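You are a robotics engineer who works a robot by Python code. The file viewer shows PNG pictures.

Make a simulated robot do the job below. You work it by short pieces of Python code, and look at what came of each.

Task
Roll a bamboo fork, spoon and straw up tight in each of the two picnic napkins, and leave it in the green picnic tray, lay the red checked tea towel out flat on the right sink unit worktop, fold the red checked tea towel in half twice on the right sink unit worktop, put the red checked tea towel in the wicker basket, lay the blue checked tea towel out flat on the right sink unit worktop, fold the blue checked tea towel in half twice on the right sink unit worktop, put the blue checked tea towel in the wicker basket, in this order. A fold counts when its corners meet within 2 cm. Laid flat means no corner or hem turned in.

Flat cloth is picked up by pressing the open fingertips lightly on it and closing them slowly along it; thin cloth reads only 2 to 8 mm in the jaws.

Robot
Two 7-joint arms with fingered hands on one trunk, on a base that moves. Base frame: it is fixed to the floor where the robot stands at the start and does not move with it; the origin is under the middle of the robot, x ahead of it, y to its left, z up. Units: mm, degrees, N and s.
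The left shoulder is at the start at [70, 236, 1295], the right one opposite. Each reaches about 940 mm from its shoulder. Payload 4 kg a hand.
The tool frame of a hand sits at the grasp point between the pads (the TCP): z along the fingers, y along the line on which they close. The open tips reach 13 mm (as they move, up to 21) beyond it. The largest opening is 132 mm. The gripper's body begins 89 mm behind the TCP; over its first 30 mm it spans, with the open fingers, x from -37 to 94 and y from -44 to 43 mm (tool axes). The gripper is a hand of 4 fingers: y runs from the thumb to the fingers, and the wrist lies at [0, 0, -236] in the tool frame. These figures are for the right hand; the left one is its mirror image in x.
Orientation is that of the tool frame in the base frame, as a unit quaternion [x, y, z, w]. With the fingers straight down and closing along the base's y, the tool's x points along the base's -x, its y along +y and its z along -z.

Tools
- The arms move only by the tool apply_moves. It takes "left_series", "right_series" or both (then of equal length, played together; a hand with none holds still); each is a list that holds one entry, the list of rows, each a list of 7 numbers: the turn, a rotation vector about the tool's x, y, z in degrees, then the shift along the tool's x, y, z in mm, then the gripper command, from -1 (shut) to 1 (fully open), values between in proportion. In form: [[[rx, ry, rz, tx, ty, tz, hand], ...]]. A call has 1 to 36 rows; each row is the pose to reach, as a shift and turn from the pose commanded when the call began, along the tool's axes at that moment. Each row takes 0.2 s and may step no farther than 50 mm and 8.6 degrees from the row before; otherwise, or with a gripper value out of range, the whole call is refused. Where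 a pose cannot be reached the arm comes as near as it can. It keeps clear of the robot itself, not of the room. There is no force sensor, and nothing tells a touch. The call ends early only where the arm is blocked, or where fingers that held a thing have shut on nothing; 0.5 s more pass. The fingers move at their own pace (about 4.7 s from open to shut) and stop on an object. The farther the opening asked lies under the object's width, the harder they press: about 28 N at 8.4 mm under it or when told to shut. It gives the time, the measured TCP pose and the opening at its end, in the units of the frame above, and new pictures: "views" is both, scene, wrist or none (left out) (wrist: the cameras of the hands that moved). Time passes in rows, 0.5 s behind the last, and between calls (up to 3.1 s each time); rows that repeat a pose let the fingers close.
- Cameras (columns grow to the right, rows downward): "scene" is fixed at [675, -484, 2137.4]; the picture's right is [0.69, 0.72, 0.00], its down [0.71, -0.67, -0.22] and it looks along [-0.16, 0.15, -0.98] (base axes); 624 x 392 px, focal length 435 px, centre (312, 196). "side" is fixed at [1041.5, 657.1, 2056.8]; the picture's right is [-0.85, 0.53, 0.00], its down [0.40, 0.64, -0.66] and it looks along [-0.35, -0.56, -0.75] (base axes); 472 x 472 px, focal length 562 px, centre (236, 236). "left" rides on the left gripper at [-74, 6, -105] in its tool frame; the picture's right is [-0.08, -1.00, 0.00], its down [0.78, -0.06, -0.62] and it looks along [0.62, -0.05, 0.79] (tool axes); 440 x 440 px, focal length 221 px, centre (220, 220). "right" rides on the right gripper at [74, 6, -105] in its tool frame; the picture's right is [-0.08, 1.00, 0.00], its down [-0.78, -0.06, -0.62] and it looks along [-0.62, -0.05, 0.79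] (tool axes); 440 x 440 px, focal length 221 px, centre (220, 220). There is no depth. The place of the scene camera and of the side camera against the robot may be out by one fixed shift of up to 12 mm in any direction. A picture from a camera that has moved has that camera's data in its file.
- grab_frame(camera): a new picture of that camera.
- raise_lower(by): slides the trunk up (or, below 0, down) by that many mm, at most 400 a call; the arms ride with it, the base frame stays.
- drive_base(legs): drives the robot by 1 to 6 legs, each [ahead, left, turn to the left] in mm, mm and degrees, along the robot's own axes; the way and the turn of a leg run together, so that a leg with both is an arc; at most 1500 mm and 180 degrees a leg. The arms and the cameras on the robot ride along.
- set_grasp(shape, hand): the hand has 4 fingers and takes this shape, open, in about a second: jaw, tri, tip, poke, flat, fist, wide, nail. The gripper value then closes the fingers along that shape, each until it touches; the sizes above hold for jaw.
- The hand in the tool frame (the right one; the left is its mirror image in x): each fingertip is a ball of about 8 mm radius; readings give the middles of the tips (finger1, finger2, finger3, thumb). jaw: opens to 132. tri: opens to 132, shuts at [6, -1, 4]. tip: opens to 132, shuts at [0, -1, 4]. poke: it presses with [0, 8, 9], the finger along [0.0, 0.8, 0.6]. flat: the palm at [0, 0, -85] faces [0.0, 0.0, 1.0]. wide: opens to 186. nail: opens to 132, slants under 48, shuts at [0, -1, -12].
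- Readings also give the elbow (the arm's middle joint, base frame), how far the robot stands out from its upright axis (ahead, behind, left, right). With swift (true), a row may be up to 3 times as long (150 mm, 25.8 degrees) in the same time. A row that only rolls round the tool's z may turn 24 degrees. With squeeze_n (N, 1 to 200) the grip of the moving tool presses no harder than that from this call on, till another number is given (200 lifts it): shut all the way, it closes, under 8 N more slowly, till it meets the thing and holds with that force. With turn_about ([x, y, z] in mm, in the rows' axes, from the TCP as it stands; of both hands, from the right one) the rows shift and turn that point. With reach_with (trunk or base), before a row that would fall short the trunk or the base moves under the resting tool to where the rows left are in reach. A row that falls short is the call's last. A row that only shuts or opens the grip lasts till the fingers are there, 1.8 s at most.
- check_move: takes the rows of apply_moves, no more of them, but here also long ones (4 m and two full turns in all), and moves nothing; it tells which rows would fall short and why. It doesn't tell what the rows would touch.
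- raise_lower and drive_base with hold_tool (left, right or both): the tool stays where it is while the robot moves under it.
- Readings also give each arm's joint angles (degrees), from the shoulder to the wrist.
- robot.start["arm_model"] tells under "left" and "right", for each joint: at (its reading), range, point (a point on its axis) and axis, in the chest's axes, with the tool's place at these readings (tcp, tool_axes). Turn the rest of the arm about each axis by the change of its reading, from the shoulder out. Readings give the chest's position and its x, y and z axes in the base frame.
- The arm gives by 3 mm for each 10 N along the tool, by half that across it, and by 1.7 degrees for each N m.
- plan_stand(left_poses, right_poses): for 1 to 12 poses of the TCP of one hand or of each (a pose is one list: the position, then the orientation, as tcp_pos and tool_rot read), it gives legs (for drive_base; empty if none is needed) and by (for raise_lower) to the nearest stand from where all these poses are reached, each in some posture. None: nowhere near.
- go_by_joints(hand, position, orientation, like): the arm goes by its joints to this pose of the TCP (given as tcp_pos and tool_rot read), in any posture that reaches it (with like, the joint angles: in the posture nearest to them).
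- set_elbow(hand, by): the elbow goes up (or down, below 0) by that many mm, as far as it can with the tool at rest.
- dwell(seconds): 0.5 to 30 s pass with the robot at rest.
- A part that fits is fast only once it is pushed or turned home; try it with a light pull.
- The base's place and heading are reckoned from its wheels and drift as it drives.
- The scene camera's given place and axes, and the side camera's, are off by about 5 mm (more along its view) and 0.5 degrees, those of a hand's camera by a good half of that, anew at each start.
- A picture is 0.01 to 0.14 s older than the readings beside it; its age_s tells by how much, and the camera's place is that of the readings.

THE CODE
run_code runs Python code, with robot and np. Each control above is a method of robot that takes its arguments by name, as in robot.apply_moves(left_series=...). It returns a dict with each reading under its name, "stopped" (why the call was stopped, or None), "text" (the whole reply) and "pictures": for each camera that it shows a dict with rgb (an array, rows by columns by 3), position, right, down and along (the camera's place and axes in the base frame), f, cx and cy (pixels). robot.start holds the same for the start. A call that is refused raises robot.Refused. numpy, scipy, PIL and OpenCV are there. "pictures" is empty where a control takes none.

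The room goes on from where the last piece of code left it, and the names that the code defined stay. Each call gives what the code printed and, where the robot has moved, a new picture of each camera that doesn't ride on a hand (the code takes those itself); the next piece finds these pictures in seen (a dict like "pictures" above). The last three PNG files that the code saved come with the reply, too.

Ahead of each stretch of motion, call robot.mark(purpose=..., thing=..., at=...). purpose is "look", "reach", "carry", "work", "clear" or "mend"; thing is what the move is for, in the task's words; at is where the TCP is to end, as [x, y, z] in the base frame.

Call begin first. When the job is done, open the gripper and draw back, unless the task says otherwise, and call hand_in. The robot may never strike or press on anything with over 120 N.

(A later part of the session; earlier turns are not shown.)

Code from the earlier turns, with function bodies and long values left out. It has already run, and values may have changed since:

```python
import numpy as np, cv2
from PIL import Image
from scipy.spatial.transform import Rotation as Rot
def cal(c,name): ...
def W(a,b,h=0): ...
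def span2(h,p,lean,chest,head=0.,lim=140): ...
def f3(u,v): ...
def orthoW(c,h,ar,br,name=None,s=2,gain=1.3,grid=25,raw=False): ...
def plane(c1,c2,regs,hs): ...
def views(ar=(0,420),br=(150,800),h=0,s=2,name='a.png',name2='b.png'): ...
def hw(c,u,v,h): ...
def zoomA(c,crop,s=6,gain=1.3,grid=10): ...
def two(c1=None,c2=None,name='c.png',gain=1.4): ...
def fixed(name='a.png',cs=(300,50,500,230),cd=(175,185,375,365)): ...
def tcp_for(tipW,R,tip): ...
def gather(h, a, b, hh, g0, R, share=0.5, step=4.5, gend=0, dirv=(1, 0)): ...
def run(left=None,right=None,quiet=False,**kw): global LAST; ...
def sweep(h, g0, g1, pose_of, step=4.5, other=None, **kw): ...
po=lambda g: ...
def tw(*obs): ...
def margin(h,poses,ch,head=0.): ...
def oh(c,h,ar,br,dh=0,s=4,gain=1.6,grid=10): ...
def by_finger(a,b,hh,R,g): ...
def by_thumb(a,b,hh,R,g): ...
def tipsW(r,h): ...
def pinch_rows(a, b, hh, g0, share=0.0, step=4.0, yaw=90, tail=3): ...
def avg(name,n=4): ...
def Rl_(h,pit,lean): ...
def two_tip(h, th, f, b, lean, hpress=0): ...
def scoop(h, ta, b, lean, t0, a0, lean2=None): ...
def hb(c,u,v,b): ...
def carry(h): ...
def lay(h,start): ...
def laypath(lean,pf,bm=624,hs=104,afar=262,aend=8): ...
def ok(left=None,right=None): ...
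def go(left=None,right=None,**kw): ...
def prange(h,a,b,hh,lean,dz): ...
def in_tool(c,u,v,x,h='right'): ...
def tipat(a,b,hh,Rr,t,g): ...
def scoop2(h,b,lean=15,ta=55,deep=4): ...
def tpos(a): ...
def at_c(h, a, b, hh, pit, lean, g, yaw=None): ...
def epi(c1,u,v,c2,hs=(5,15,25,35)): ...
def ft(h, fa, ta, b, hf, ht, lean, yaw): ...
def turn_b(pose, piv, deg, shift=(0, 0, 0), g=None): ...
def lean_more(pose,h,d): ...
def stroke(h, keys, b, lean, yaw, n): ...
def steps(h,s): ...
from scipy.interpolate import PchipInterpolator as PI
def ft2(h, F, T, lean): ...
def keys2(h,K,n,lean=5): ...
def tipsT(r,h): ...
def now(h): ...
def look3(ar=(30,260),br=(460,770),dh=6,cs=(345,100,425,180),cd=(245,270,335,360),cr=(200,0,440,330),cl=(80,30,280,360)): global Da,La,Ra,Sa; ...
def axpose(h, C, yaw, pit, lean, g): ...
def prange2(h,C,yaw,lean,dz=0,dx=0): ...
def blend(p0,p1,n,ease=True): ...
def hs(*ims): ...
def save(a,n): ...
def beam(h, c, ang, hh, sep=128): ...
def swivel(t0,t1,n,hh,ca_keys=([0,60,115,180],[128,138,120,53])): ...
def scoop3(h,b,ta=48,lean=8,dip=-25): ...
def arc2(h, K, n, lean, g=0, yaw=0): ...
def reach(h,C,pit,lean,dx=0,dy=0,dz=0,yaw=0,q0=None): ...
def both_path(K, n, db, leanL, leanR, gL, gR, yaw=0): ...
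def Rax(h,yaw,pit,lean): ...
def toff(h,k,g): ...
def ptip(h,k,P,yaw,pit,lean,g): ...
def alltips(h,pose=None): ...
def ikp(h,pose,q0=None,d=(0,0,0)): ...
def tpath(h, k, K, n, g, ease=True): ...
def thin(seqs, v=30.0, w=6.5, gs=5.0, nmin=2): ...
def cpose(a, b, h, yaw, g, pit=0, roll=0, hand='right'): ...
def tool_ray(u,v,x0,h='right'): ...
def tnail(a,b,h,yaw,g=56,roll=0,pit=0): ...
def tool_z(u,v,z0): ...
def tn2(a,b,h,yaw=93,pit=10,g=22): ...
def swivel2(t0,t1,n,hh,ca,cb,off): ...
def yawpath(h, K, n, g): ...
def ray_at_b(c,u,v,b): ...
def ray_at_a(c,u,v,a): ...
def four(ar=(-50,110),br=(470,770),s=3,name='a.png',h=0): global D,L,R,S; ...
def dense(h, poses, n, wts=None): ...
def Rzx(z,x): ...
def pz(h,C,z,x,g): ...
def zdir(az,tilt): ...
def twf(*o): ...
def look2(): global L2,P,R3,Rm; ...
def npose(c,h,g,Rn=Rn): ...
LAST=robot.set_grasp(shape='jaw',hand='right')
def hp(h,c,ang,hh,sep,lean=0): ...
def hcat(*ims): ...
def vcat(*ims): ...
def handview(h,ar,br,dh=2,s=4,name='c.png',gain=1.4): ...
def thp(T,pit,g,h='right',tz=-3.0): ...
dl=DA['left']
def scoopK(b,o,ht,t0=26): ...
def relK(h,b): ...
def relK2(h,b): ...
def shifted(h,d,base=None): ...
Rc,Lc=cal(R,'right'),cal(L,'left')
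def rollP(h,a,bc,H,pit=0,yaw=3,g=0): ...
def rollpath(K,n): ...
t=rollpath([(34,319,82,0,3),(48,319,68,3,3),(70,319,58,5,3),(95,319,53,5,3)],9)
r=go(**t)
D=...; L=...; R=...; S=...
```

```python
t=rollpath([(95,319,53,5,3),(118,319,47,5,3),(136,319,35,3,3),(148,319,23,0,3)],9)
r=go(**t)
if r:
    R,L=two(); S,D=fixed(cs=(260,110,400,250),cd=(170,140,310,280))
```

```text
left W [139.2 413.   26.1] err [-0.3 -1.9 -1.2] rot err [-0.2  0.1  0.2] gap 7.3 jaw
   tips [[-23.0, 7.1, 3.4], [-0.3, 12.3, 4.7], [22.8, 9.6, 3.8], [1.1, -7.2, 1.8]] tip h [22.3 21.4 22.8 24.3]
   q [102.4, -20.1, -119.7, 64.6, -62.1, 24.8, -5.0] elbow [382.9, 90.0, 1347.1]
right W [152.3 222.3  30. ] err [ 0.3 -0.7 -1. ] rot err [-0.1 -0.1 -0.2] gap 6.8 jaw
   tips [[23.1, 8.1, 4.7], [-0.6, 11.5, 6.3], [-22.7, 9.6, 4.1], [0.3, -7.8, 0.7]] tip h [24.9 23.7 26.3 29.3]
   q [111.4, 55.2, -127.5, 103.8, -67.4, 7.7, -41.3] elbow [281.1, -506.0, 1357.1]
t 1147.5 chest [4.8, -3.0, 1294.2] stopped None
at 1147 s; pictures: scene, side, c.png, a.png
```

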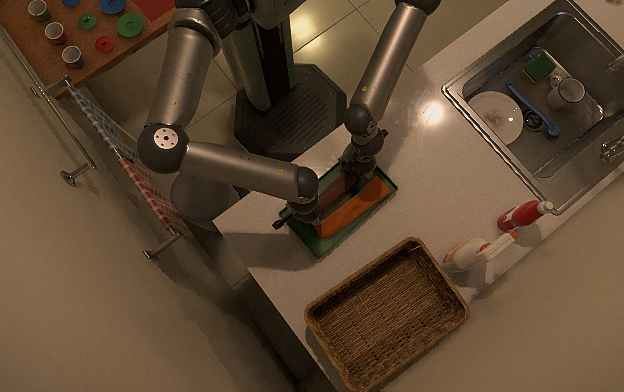

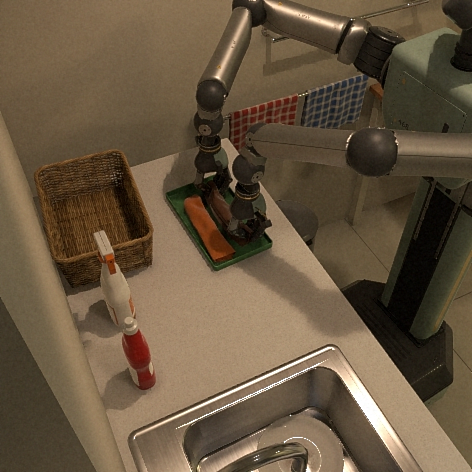

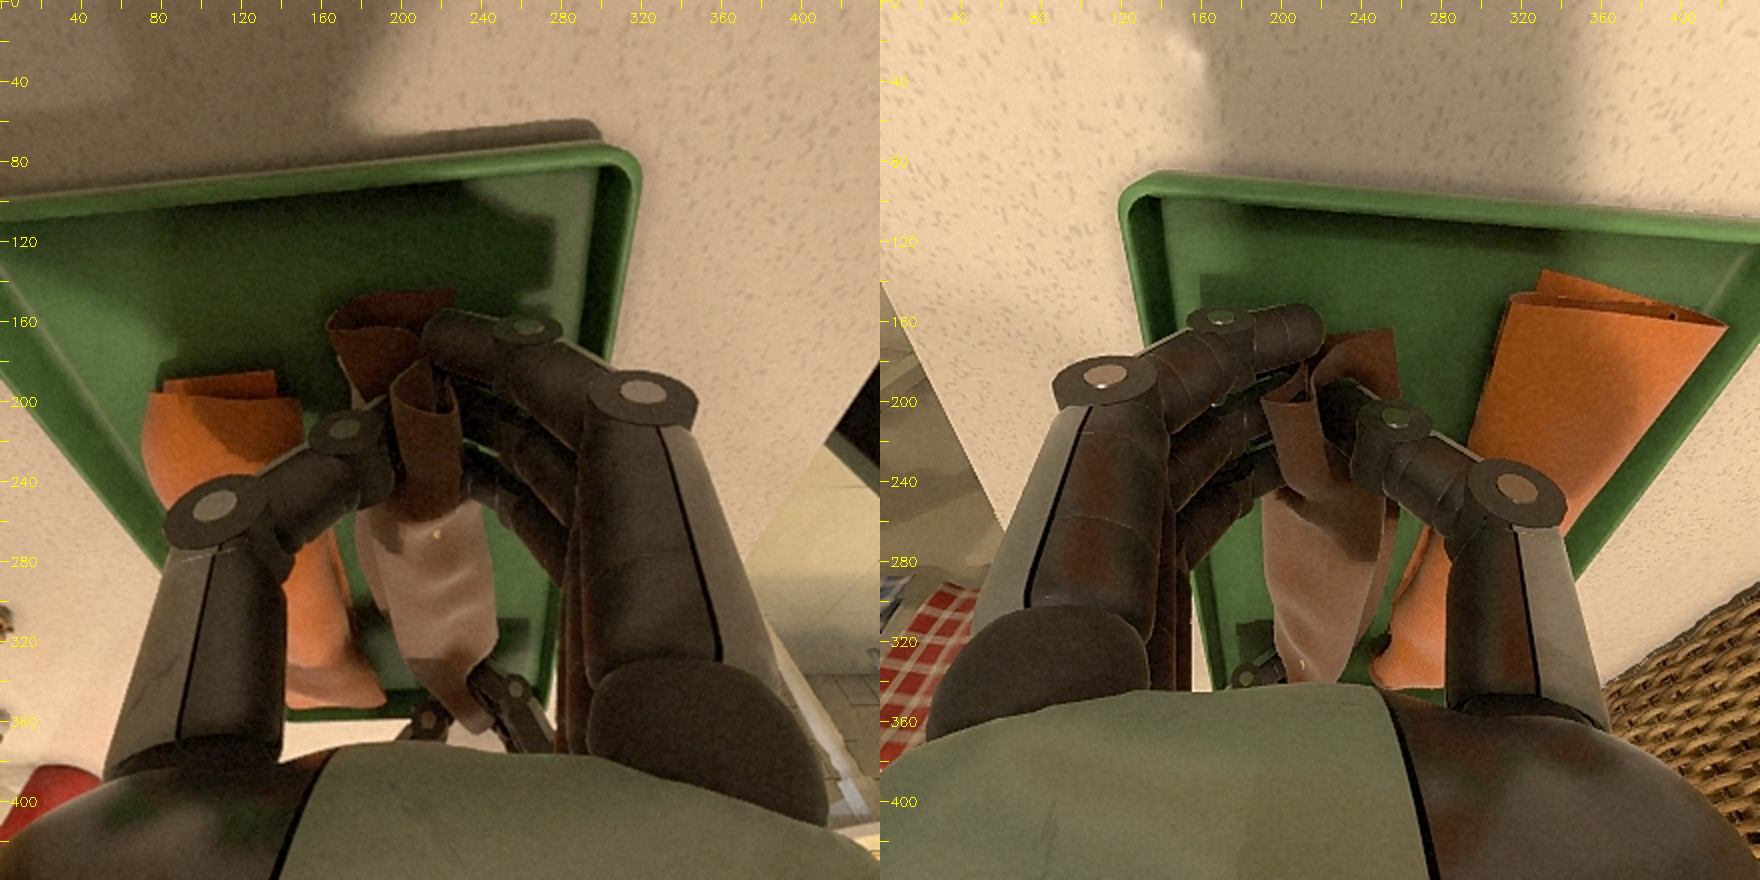

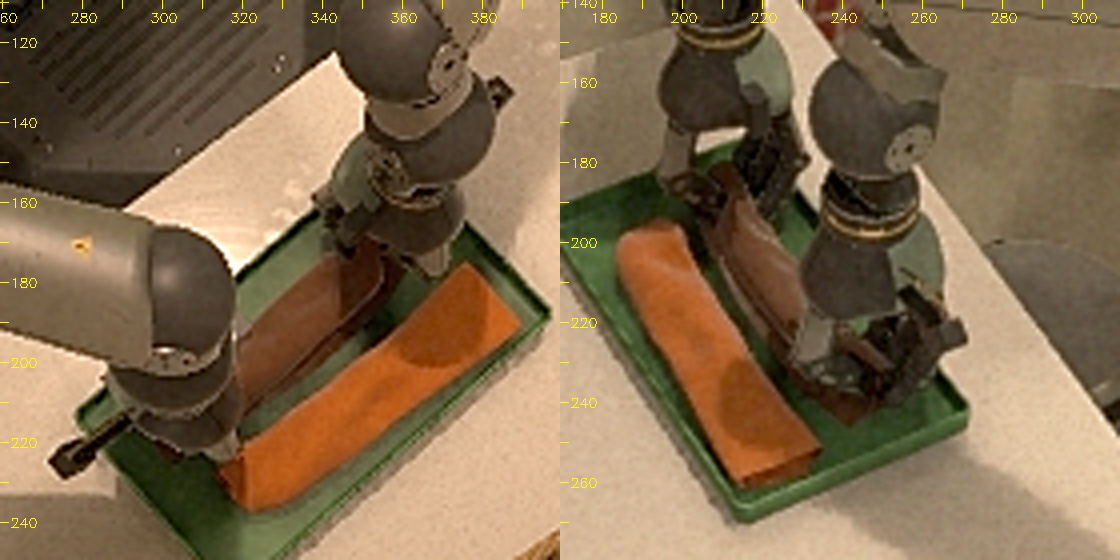

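```python
t=rollpath([(148,319,23,0,3),(145,319,18.5,-2,3),(143,319,16.5,-3,3)],3)
r=go(**t)
robot.mark(purpose='clear',thing='brown napkin roll',at=W(130,200,80).tolist())
K=[(143,16.5,-3,8),(143,17,-3,14),(143,17.5,-2,19),(143,18,-2,25),(143,19,-1,30),(143,21,0,35),(143,26,0,40),(143,36,0,44),(143,50,0,46),(143,66,0,46)]
t={h:[rollP(h,a,319,H,p,3,g) for a,H,p,g in K] for h in ('left','right')}
r=go(**t)
R,L=two(); S,D=fixed(cs=(270,130,410,270),cd=(160,150,300,290))
```

```text
left W [134.3 414.   19.9] err [ 0.1 -0.8 -0.8] rot err [-0.1  0.2  0.2] gap 7.3 jaw
   tips [[-23.0, 7.1, 3.4], [-0.3, 12.3, 4.7], [22.8, 9.6, 3.8], [1.1, -7.2, 1.8]] tip h [15.7 14.6 16.1 18.5]
   q [102.9, -18.7, -118.6, 69.7, -61.3, 19.3, -1.8] elbow [386.0, 98.1, 1348.2]
right W [147.7 222.9  23.9] err [ 0.9 -0.1 -0.5] rot err [-0.1 -0.  -0.2] gap 6.8 jaw
   tips [[23.1, 8.1, 4.7], [-0.6, 11.5, 6.3], [-22.7, 9.6, 4.1], [0.3, -7.8, 0.7]] tip h [18.4 17.  19.7 23.6]
   q [110.1, 58.4, -125.1, 107.5, -67.2, 2.9, -40.6] elbow [268.1, -518.1, 1344.2]
t 1148.5 chest [4.5, -2.8, 1290.4] stopped None
left W [133.8 413.1  69.6] err [-0.7 -1.8 -0.7] rot err [-0.1 -0.3  0.2] gap 43.3 jaw
   tips [[-23.9, 30.6, 6.9], [0.3, 30.8, 5.2], [22.7, 30.5, 5.1], [-0.1, -31.6, 4.4]] tip h [62.4 64.4 64.8 65.2]
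   q [107.4, -18.7, -115.8, 67.6, -65.5, 26.9, -4.4] elbow [379.0, 97.1, 1374.0]
right W [147.  222.2  73.4] err [-0.1 -0.8 -0.6] rot err [-0.1 -0.1 -0.2] gap 44.0 jaw
   tips [[22.6, 31.0, 5.4], [-0.5, 30.8, 5.3], [-23.3, 31.5, 6.1], [-0.3, -31.5, 4.3]] tip h [67.6 68.2 67.8 69. ]
   q [114.7, 57.3, -122.4, 106.2, -74.8, 9.9, -41.0] elbow [268.0, -513.9, 1363.2]
t 1151.8 chest [4.3, -3.0, 1290.5] stopped None
at 1152 s; pictures: scene, side, c.png, a.png
```

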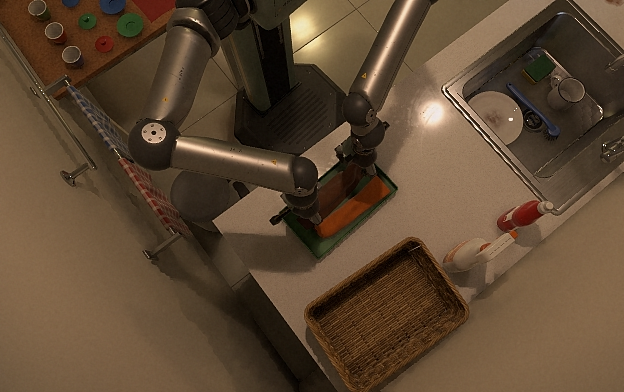

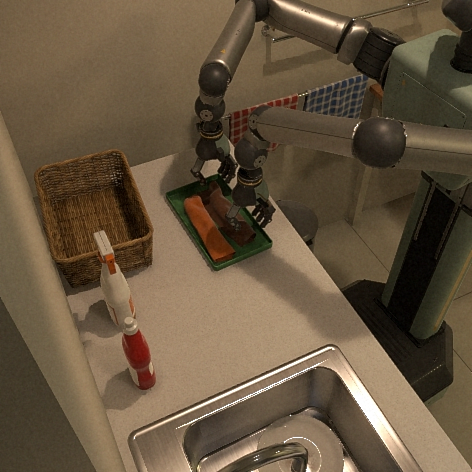

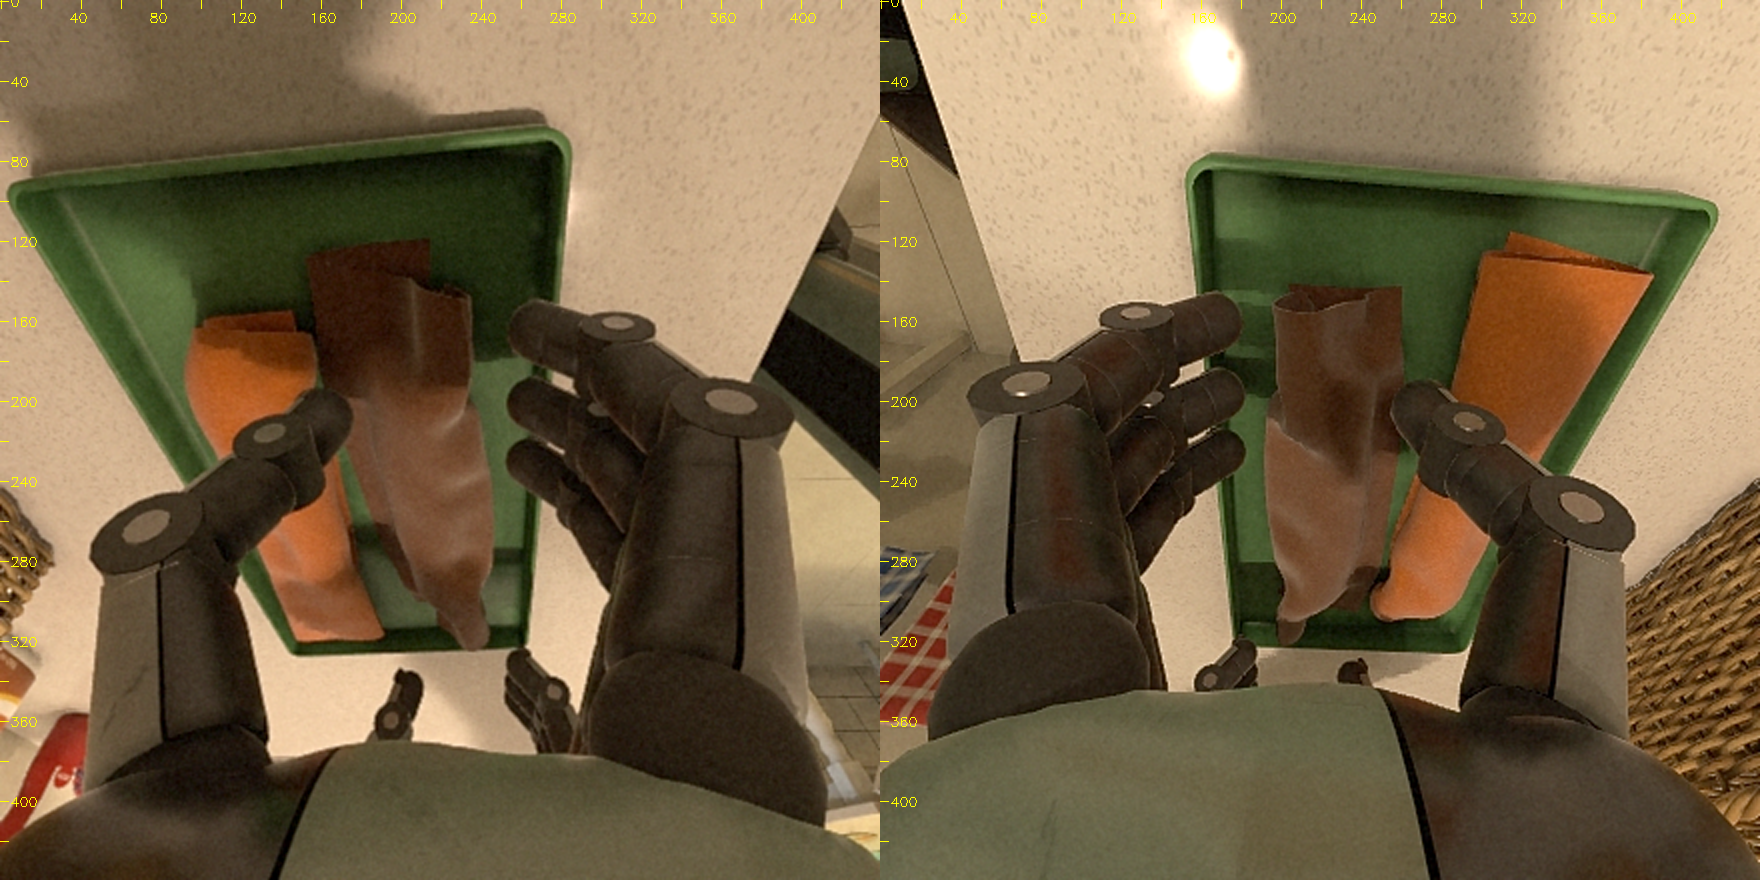

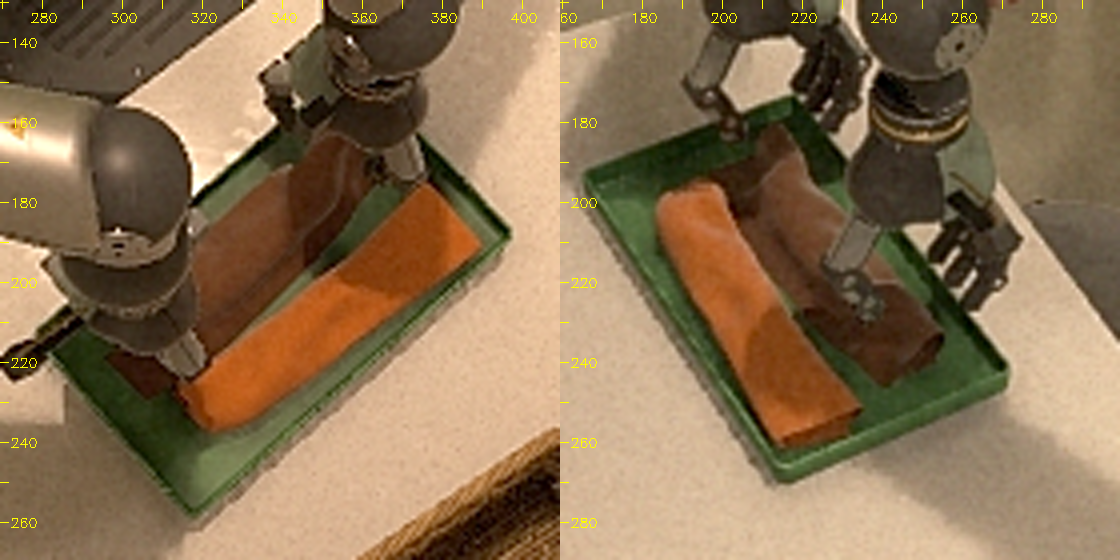

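```python
R=avg('right',8); L=avg('left',8)
Image.fromarray(hcat(zoomA(R,(135,105,255,235),7,3.0,10),zoomA(L,(180,125,290,255),7,2.6,10))).save('a.png')
four(ar=(70,280),br=(150,490),s=2.5,h=3,name='b.png')
```

```text
at 1152 s; pictures: a.png, b.png
```

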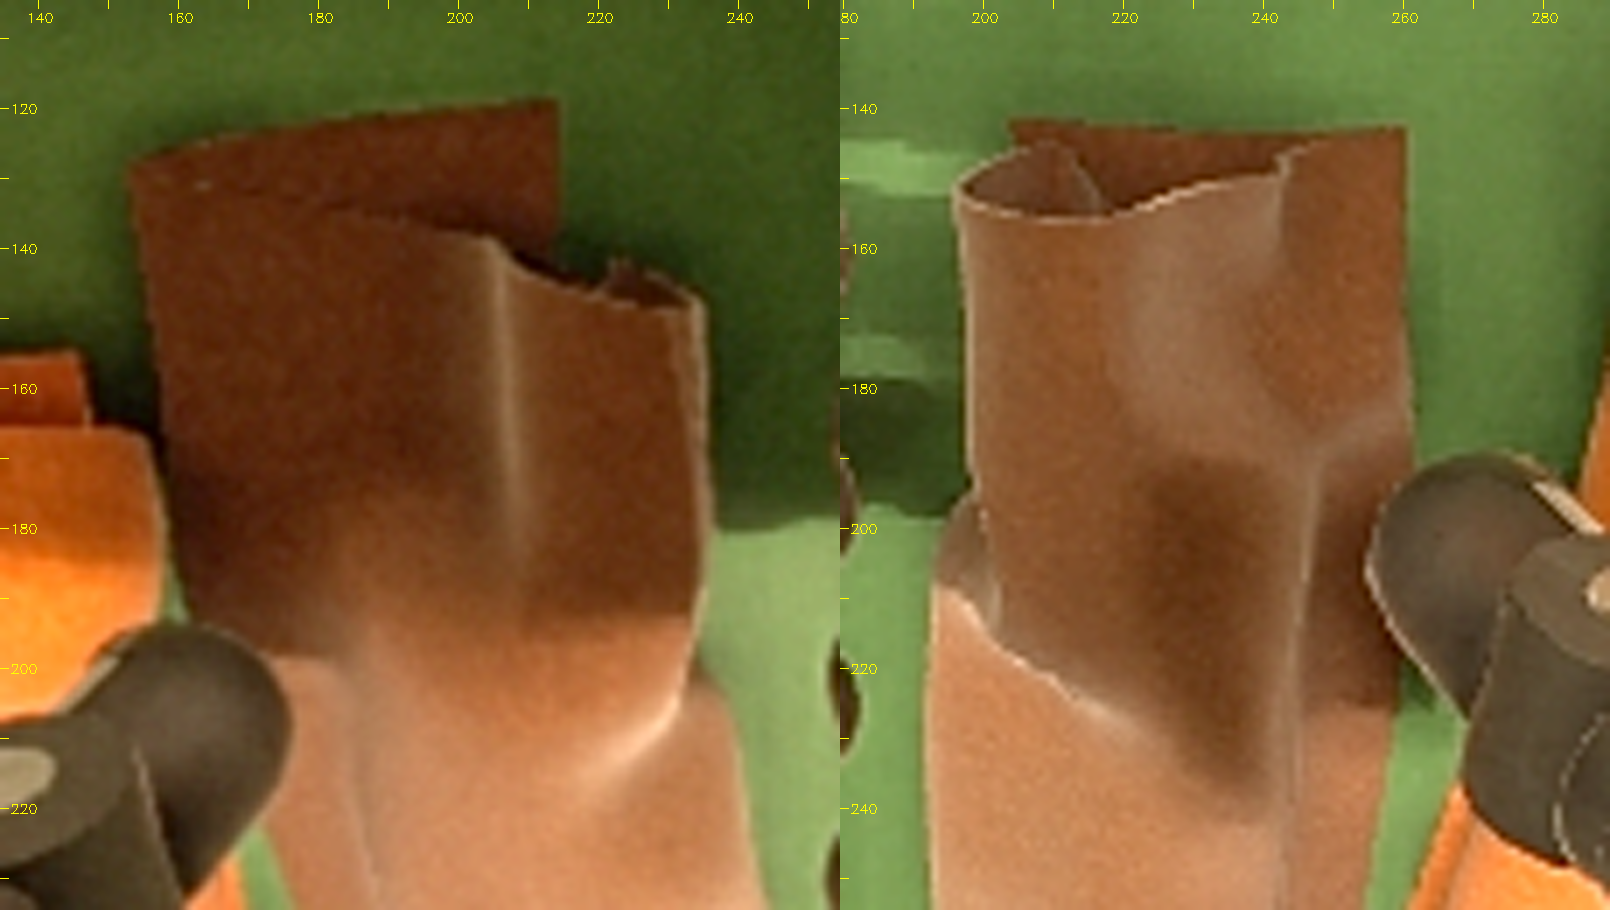

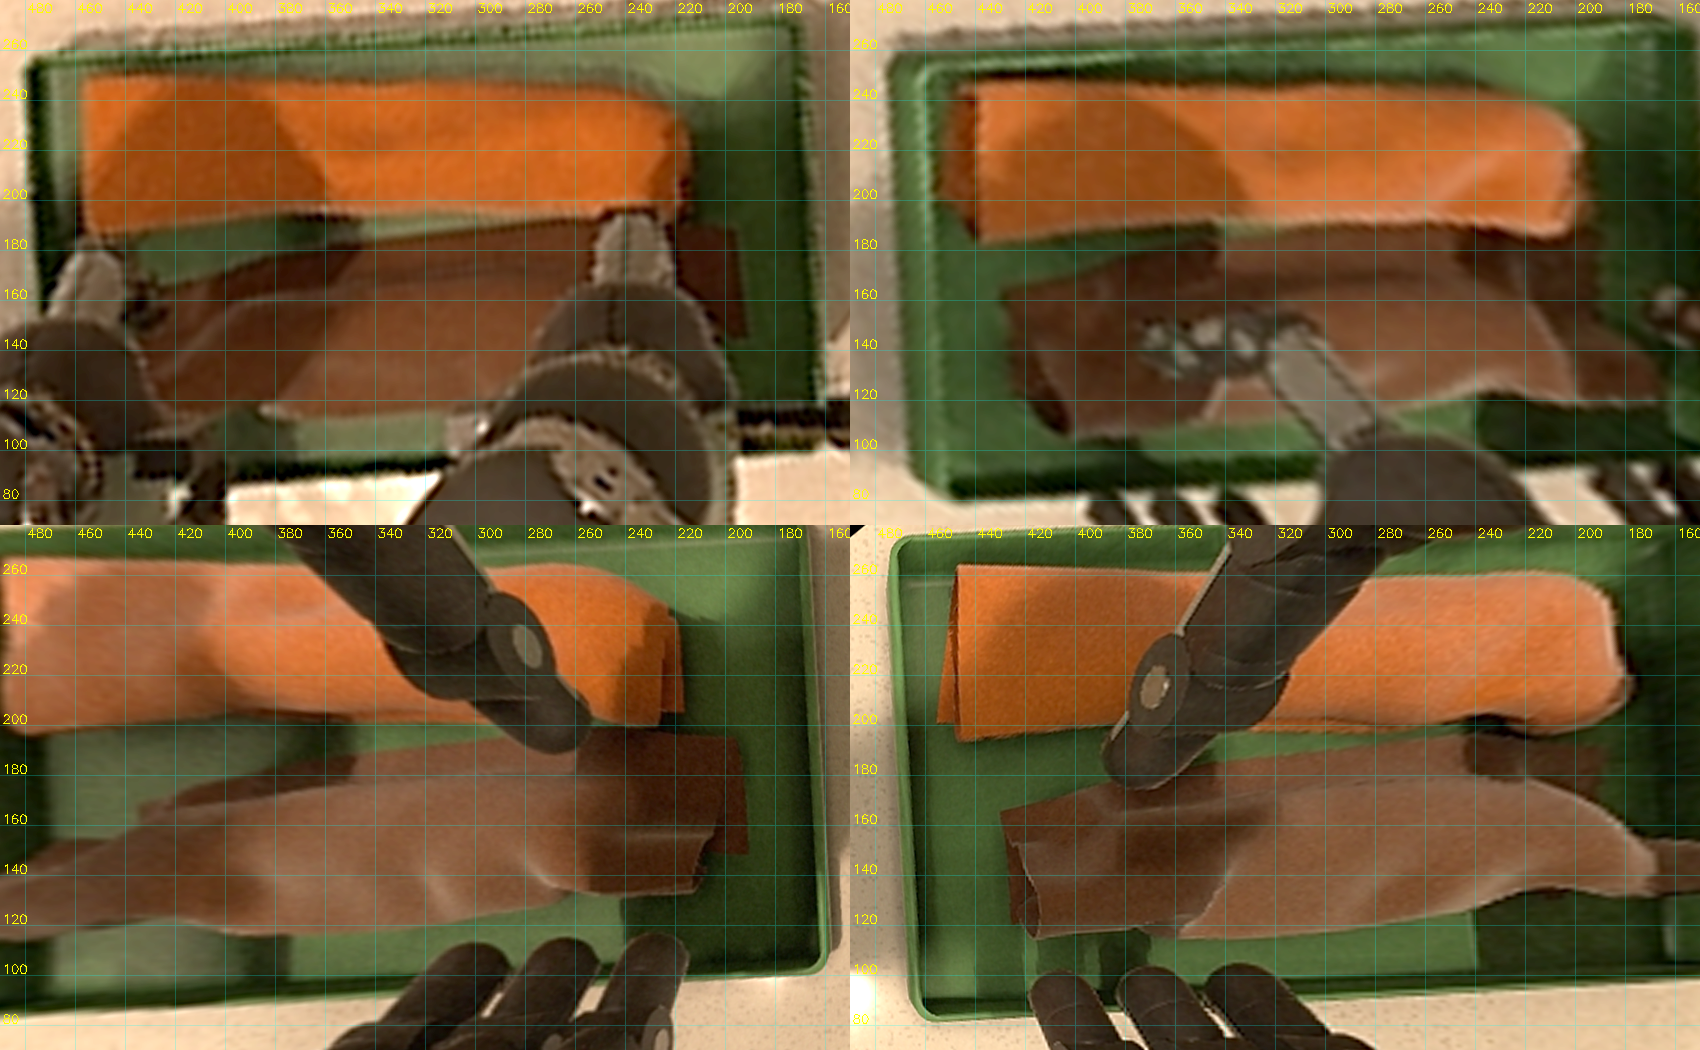

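```python
robot.mark(purpose='work',thing='brown napkin roll',at=W(200,298,25).tolist())
def pushP(a,h,b=298,yaw=3,tilt=9.5,lean=0):
    d=np.array([np.cos(np.radians(yaw))*np.cos(np.radians(tilt)),np.sin(np.radians(yaw))*np.cos(np.radians(tilt)),np.sin(np.radians(tilt))])*149
    return ft2('right',(a,b,h),np.array((a,b,h))+d,lean)
sl=dense('left',[axpose('left',(125,470,95),2,0,8,55),axpose('left',(125,560,105),0,0,22,90)],200)
sr=dense('right',[pushP(113,66,b=270),pushP(114,44)],200,wts=[8,3])
r=go(**thin({'left':sl,'right':sr},v=24,gs=5.4))
R=handview('right',(70,280),(200,420),dh=12,s=4)
print(tipsT(r,'right'))
```

```text
left W [124.  560.4 106.8] err [-0.  -1.2 -0.4] rot err [-0.2 -0.1 -0.1] gap 85.8 jaw
   tips [[-22.4, 53.2, 6.0], [-0.4, 52.6, 5.3], [22.8, 52.3, 5.1], [0.0, -53.6, 4.0]] tip h [ 93.1 101.9 110.8 102.9]
   q [107.6, 23.8, -111.3, 102.4, -51.1, 18.6, -12.2] elbow [387.9, 349.0, 1382.9]
right W [186.6 302.   63.6] err [ 0.9  0.3 -0.5] rot err [-0.3 -0.3  0.2] gap 130.7 jaw
   tips [[22.2, 73.0, 5.6], [-0.1, 72.7, 5.1], [-23.3, 73.3, 5.4], [-0.4, -74.9, 4.3]] tip h [46.7 47.4 47.1 70.9]
   q [110.0, 48.4, -119.5, 107.7, -67.8, 0.5, -29.6] elbow [311.2, -477.1, 1365.0]
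t 1156.2 chest [5.2, -0.5, 1293.6] stopped None
[[116.5 276.4  43.2]
 [115.6 298.7  43.9]
 [113.9 321.8  43.6]
 [261.1 306.1  67.4]]
at 1156 s; pictures: scene, side, c.png
```

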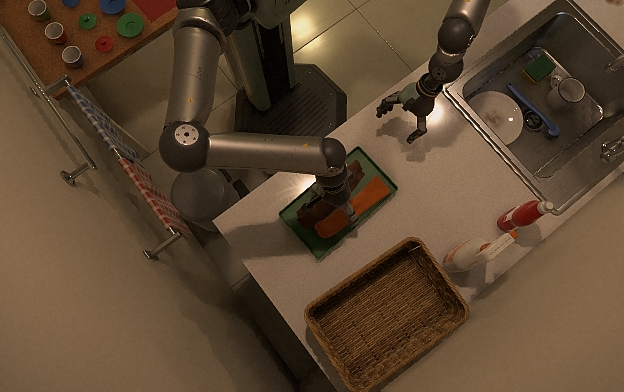

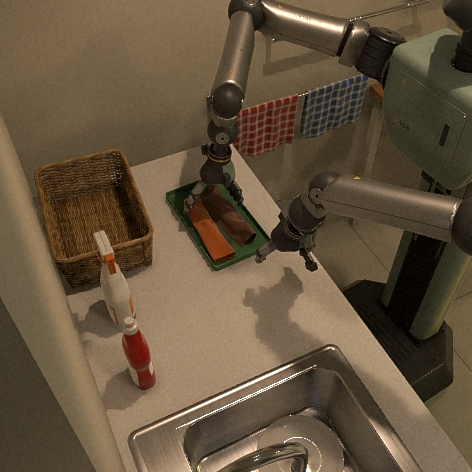

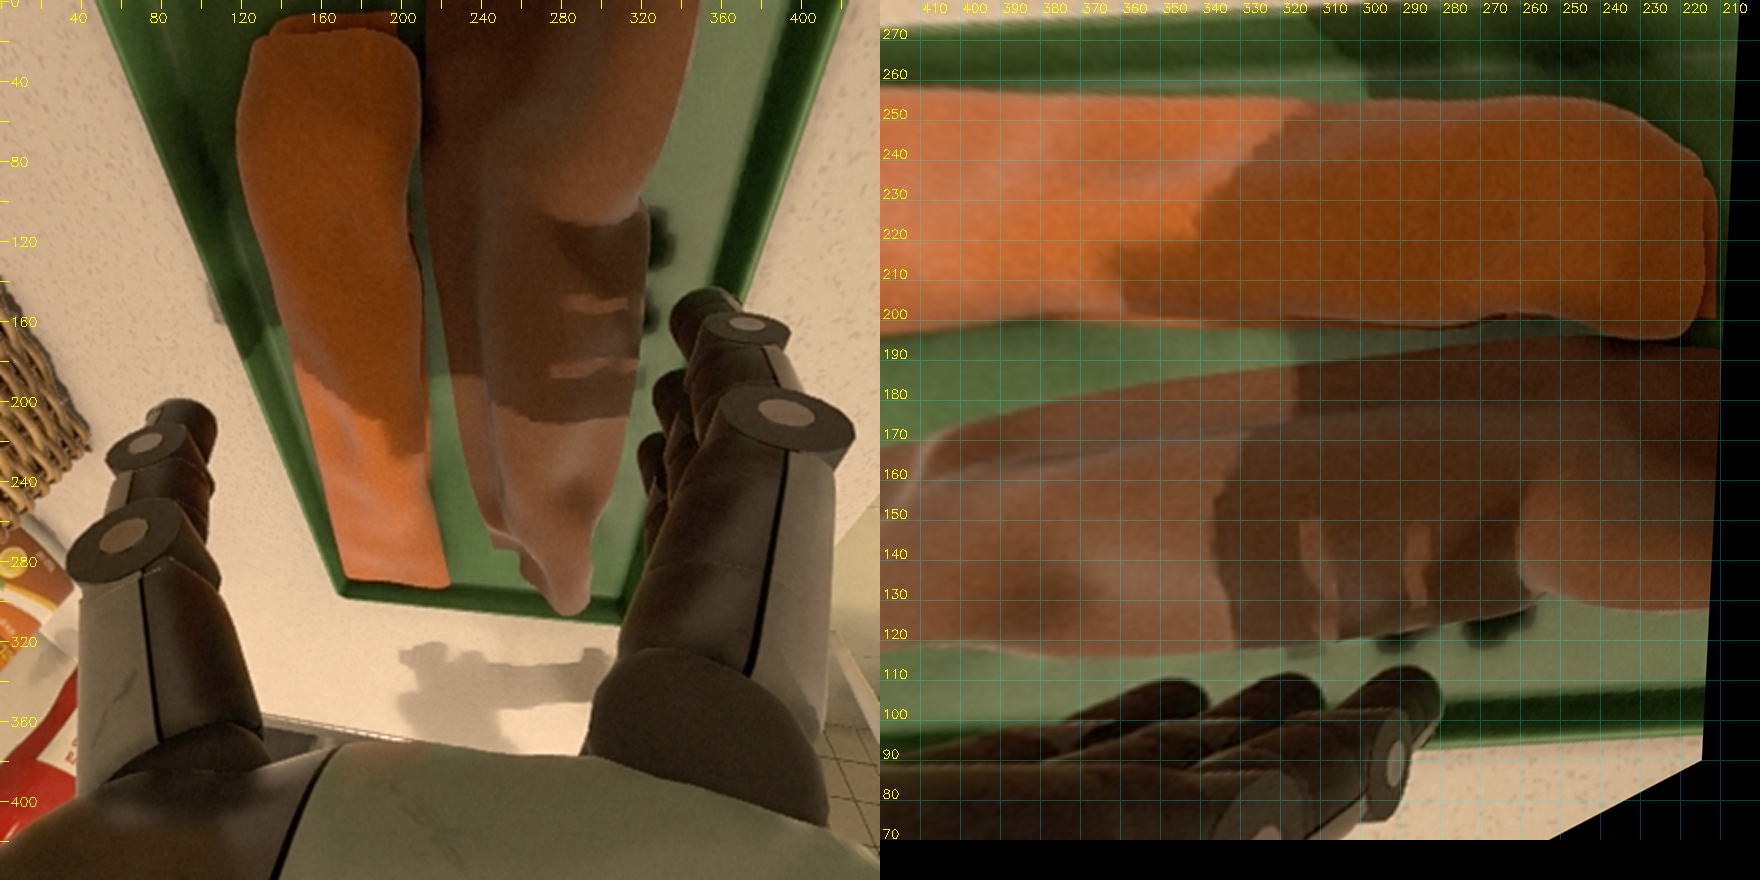

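```python
s=[pushP(a,h) for a,h in ((111,33),(110.5,24),(111,17.5),(113,15),(117,14),(122,13.5),(127,13.2),(131,13),(134,13))]
r=go(right=s)
R=handview('right',(70,280),(200,420),dh=12,s=4)
print(tipsT(r,'right'))
S,D=fixed(cs=(270,130,410,270),cd=(160,150,300,290))
```

```text
right W [205.8 301.6  32.1] err [ 0.1 -0.1 -1. ] rot err [-0.1  0.   0.1] gap 130.7 jaw
   tips [[22.2, 73.0, 5.6], [-0.1, 73.5, 5.5], [-23.3, 73.3, 5.4], [-0.4, -74.9, 4.3]] tip h [15.1 15.2 15.3 39.6]
   q [105.6, 46.1, -120.0, 102.0, -64.7, -1.0, -32.6] elbow [325.2, -466.9, 1349.0]
t 1158.3 chest [5.1, -1.0, 1293.6] stopped None
[[135.8 275.9  11.6]
 [134.2 298.1  11.7]
 [133.2 321.3  11.8]
 [280.3 305.8  36.1]]
at 1158 s; pictures: scene, side, c.png, a.png
```

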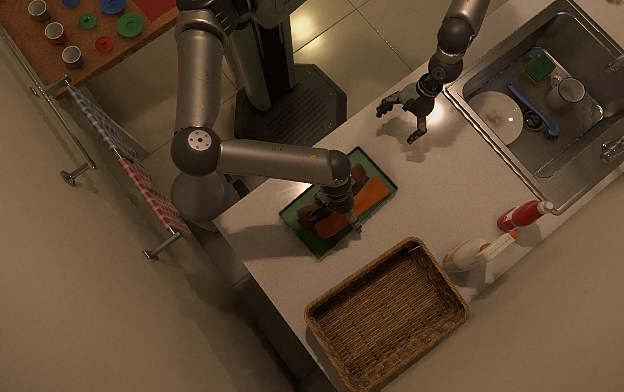

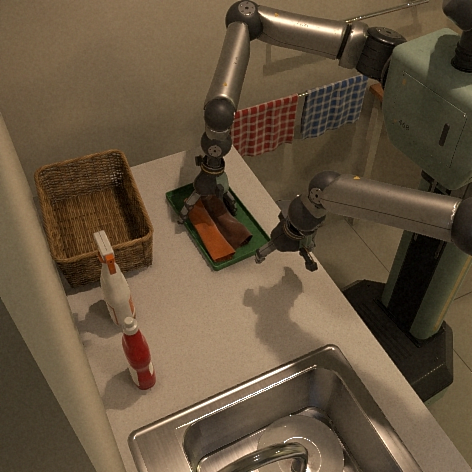

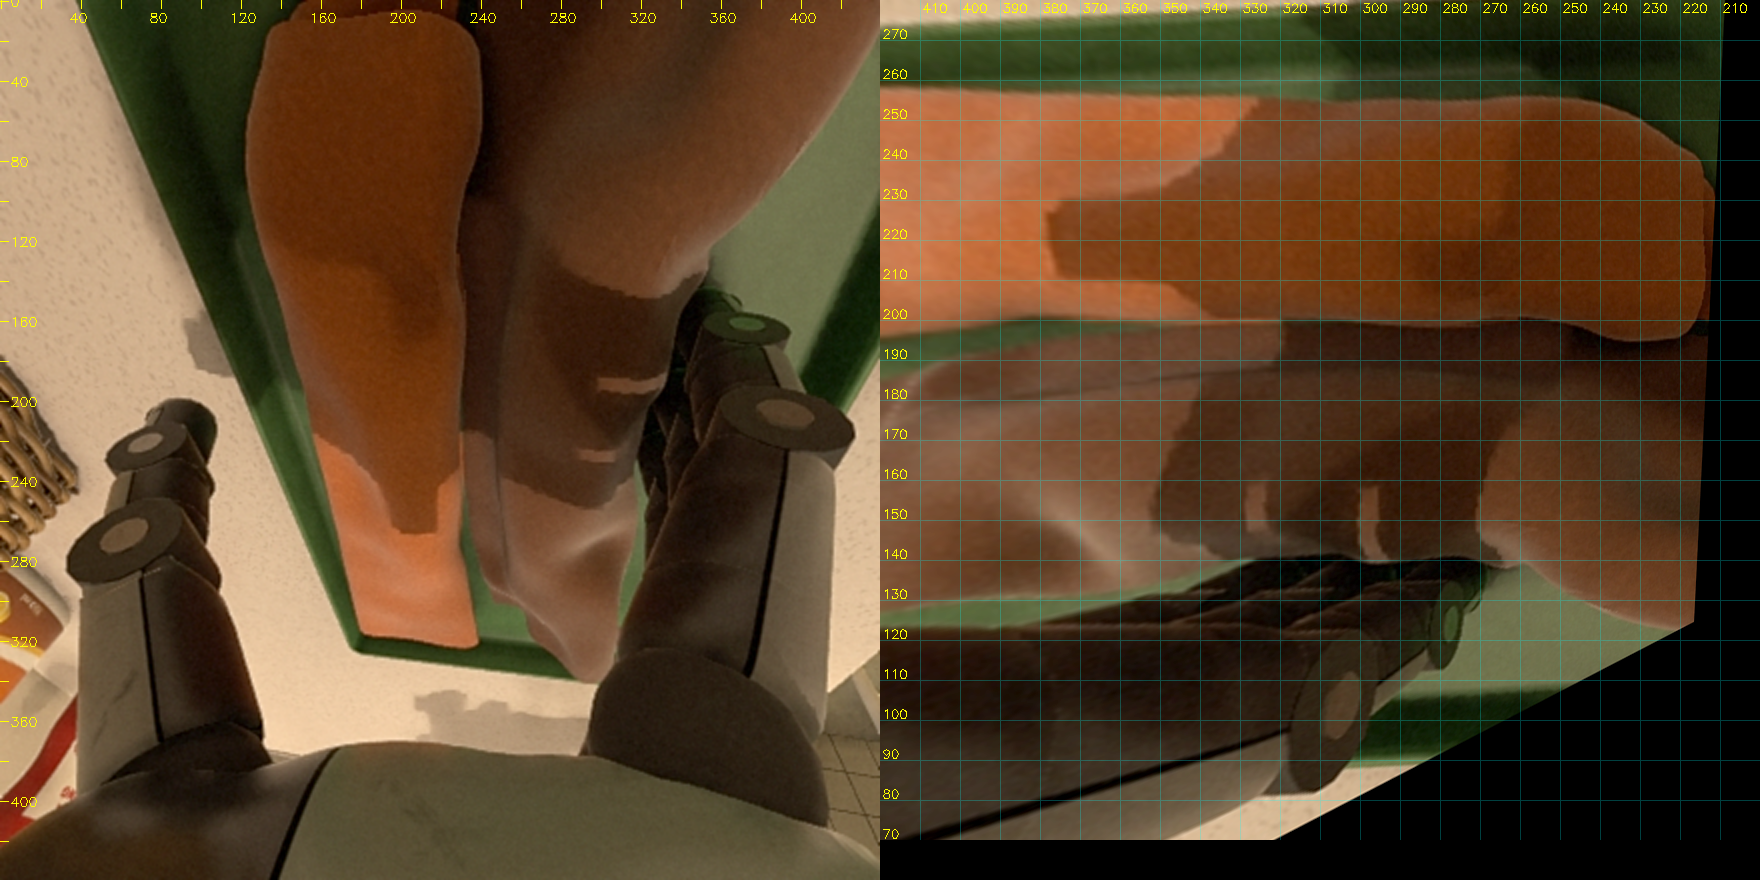

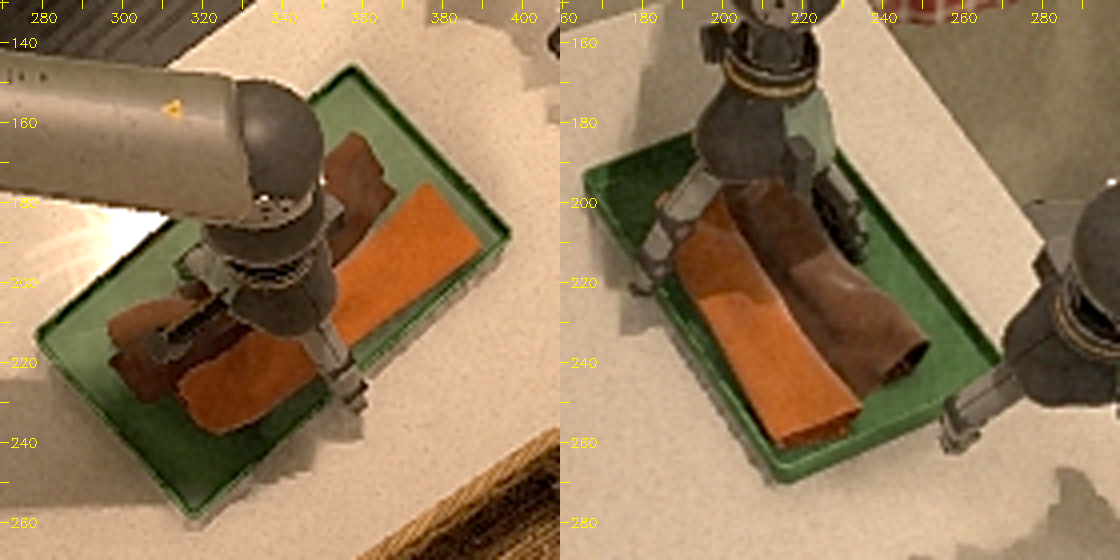

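```python
s=[pushP(a,h) for a,h in ((138,13),(142,13),(144,13),(138,13.5),(128,15),(122,24),(120,42),(116,62))]
r=go(right=s)
R=handview('right',(70,280),(190,440),dh=12,s=3.5)
S=cal(avg('scene',4),'scene'); D=cal(avg('side',4),'side')
Image.fromarray(hcat(orthoW(S,12,(60,300),(140,510),s=2.4,gain=1.8,grid=20),orthoW(D,12,(60,300),(140,510),s=2.4,gain=1.6,grid=20))).save('b.png')
```

```text
right W [188.1 301.7  81.5] err [ 0.4 -0.1 -0.6] rot err [-0.  -0.   0.2] gap 130.7 jaw
   tips [[22.2, 73.0, 5.6], [-0.1, 73.5, 5.5], [-23.3, 73.3, 5.4], [-0.4, -74.9, 4.3]] tip h [64.4 64.5 64.6 89.1]
   q [112.3, 48.4, -119.0, 108.0, -69.5, 2.1, -29.3] elbow [307.8, -477.0, 1373.9]
t 1160.6 chest [5.1, -0.9, 1292.3] stopped None
at 1161 s; pictures: scene, side, c.png, b.png
```

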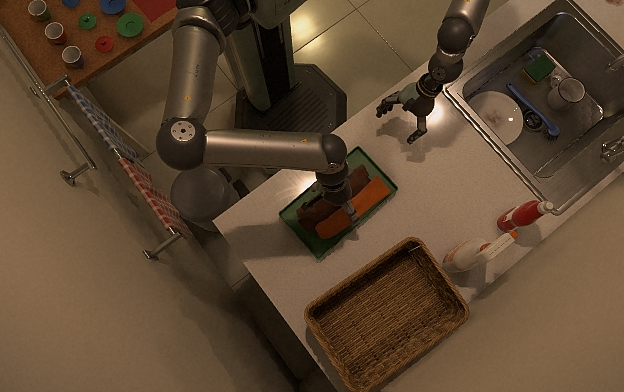

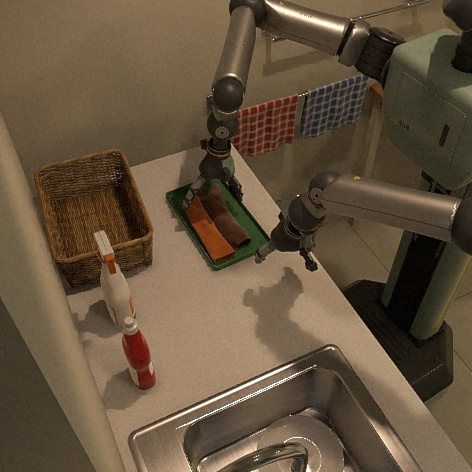

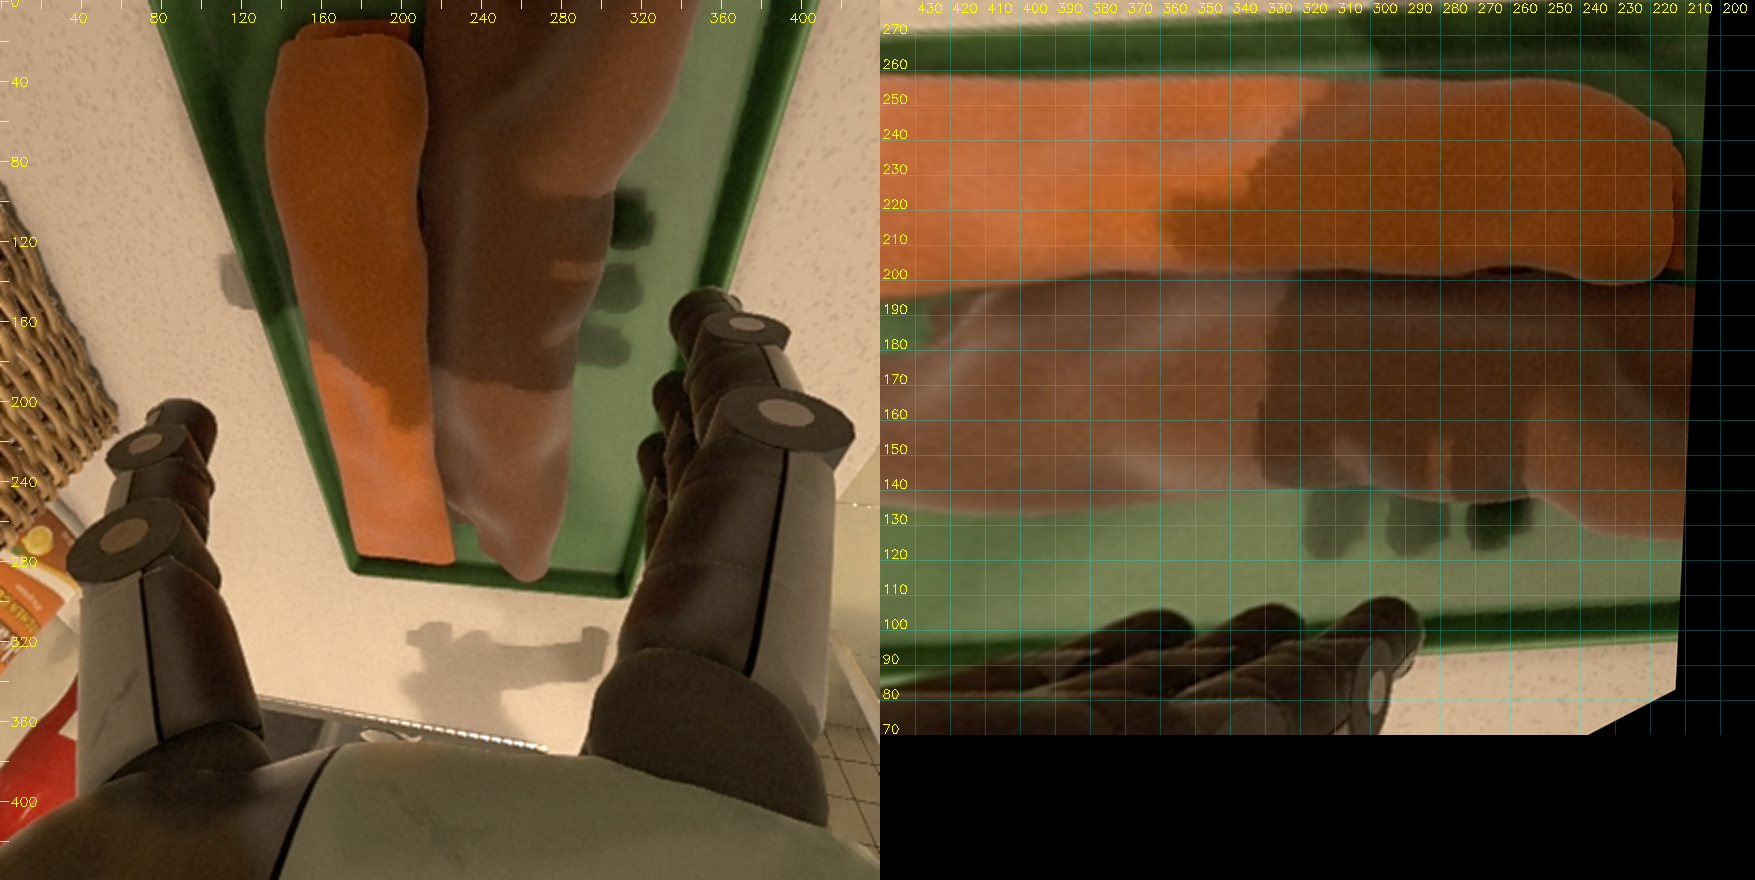

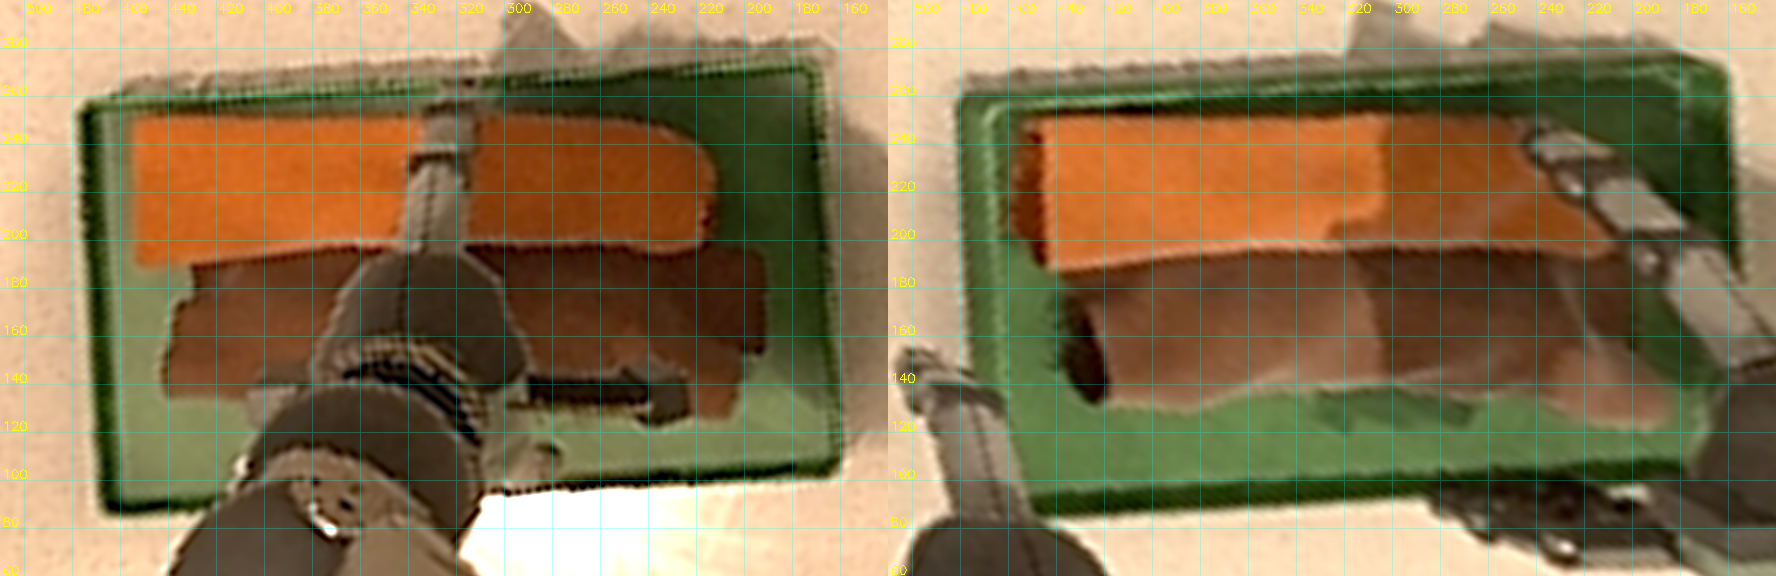

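```python
print(LAST['text'][:1800])
S=cal(avg('scene',8),'scene'); D=cal(avg('side',8),'side')
Image.fromarray(hcat(zoomA(S,(30,50,250,290),4,1.7,20),zoomA(D,(195,10,415,250),4,1.7,20))).save('a.png')
```

```text
time: 1160.6
left_tcp_pos: [510.8, -14.8, 1016.6]
left_tool_rot: [-0.66, 0.727, -0.125, -0.141]
left_finger_gap: 89.8
left_shape: jaw
left_fingertips: [[-22.4, 53.2, 6.0], [-0.4, 52.6, 5.3], [23.2, 52.5, 5.4], [0.0, -53.6, 4.0]]
left_joint angles: [107.7, 23.8, -111.3, 102.3, -51.2, 18.7, -12.2]
left_elbow: [387.1, 349.1, 1382.0]
right_tcp_pos: [548.4, -278.7, 991.5]
right_tool_rot: [-0.687, 0.723, -0.057, 0.055]
right_finger_gap: 130.7
right_shape: jaw
right_fingertips: [[22.2, 73.0, 5.6], [-0.1, 73.5, 5.5], [-23.3, 73.3, 5.4], [-0.4, -74.9, 4.3]]
right_joint angles: [112.3, 48.4, -119.0, 108.0, -69.5, 2.1, -29.3]
right_elbow: [307.8, -477.0, 1373.9]
right joints allow a turn about the tool's z of: [200.0, -150.0]
trunk travel left (down, up): [-773.0, 167.0]
robot x, y, heading: [-0.4, -1.2, -0.2]
stands out: [640.0, 290.0, 420.0, 560.0]
chest position: [5.1, -0.9, 1292.3]
chest axes: [[1.0, 0.0, -0.0039], [0.0, 1.0, 0.0008], [0.0039, -0.0008, 1.0]]
at 1161 s; pictures: a.png
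```

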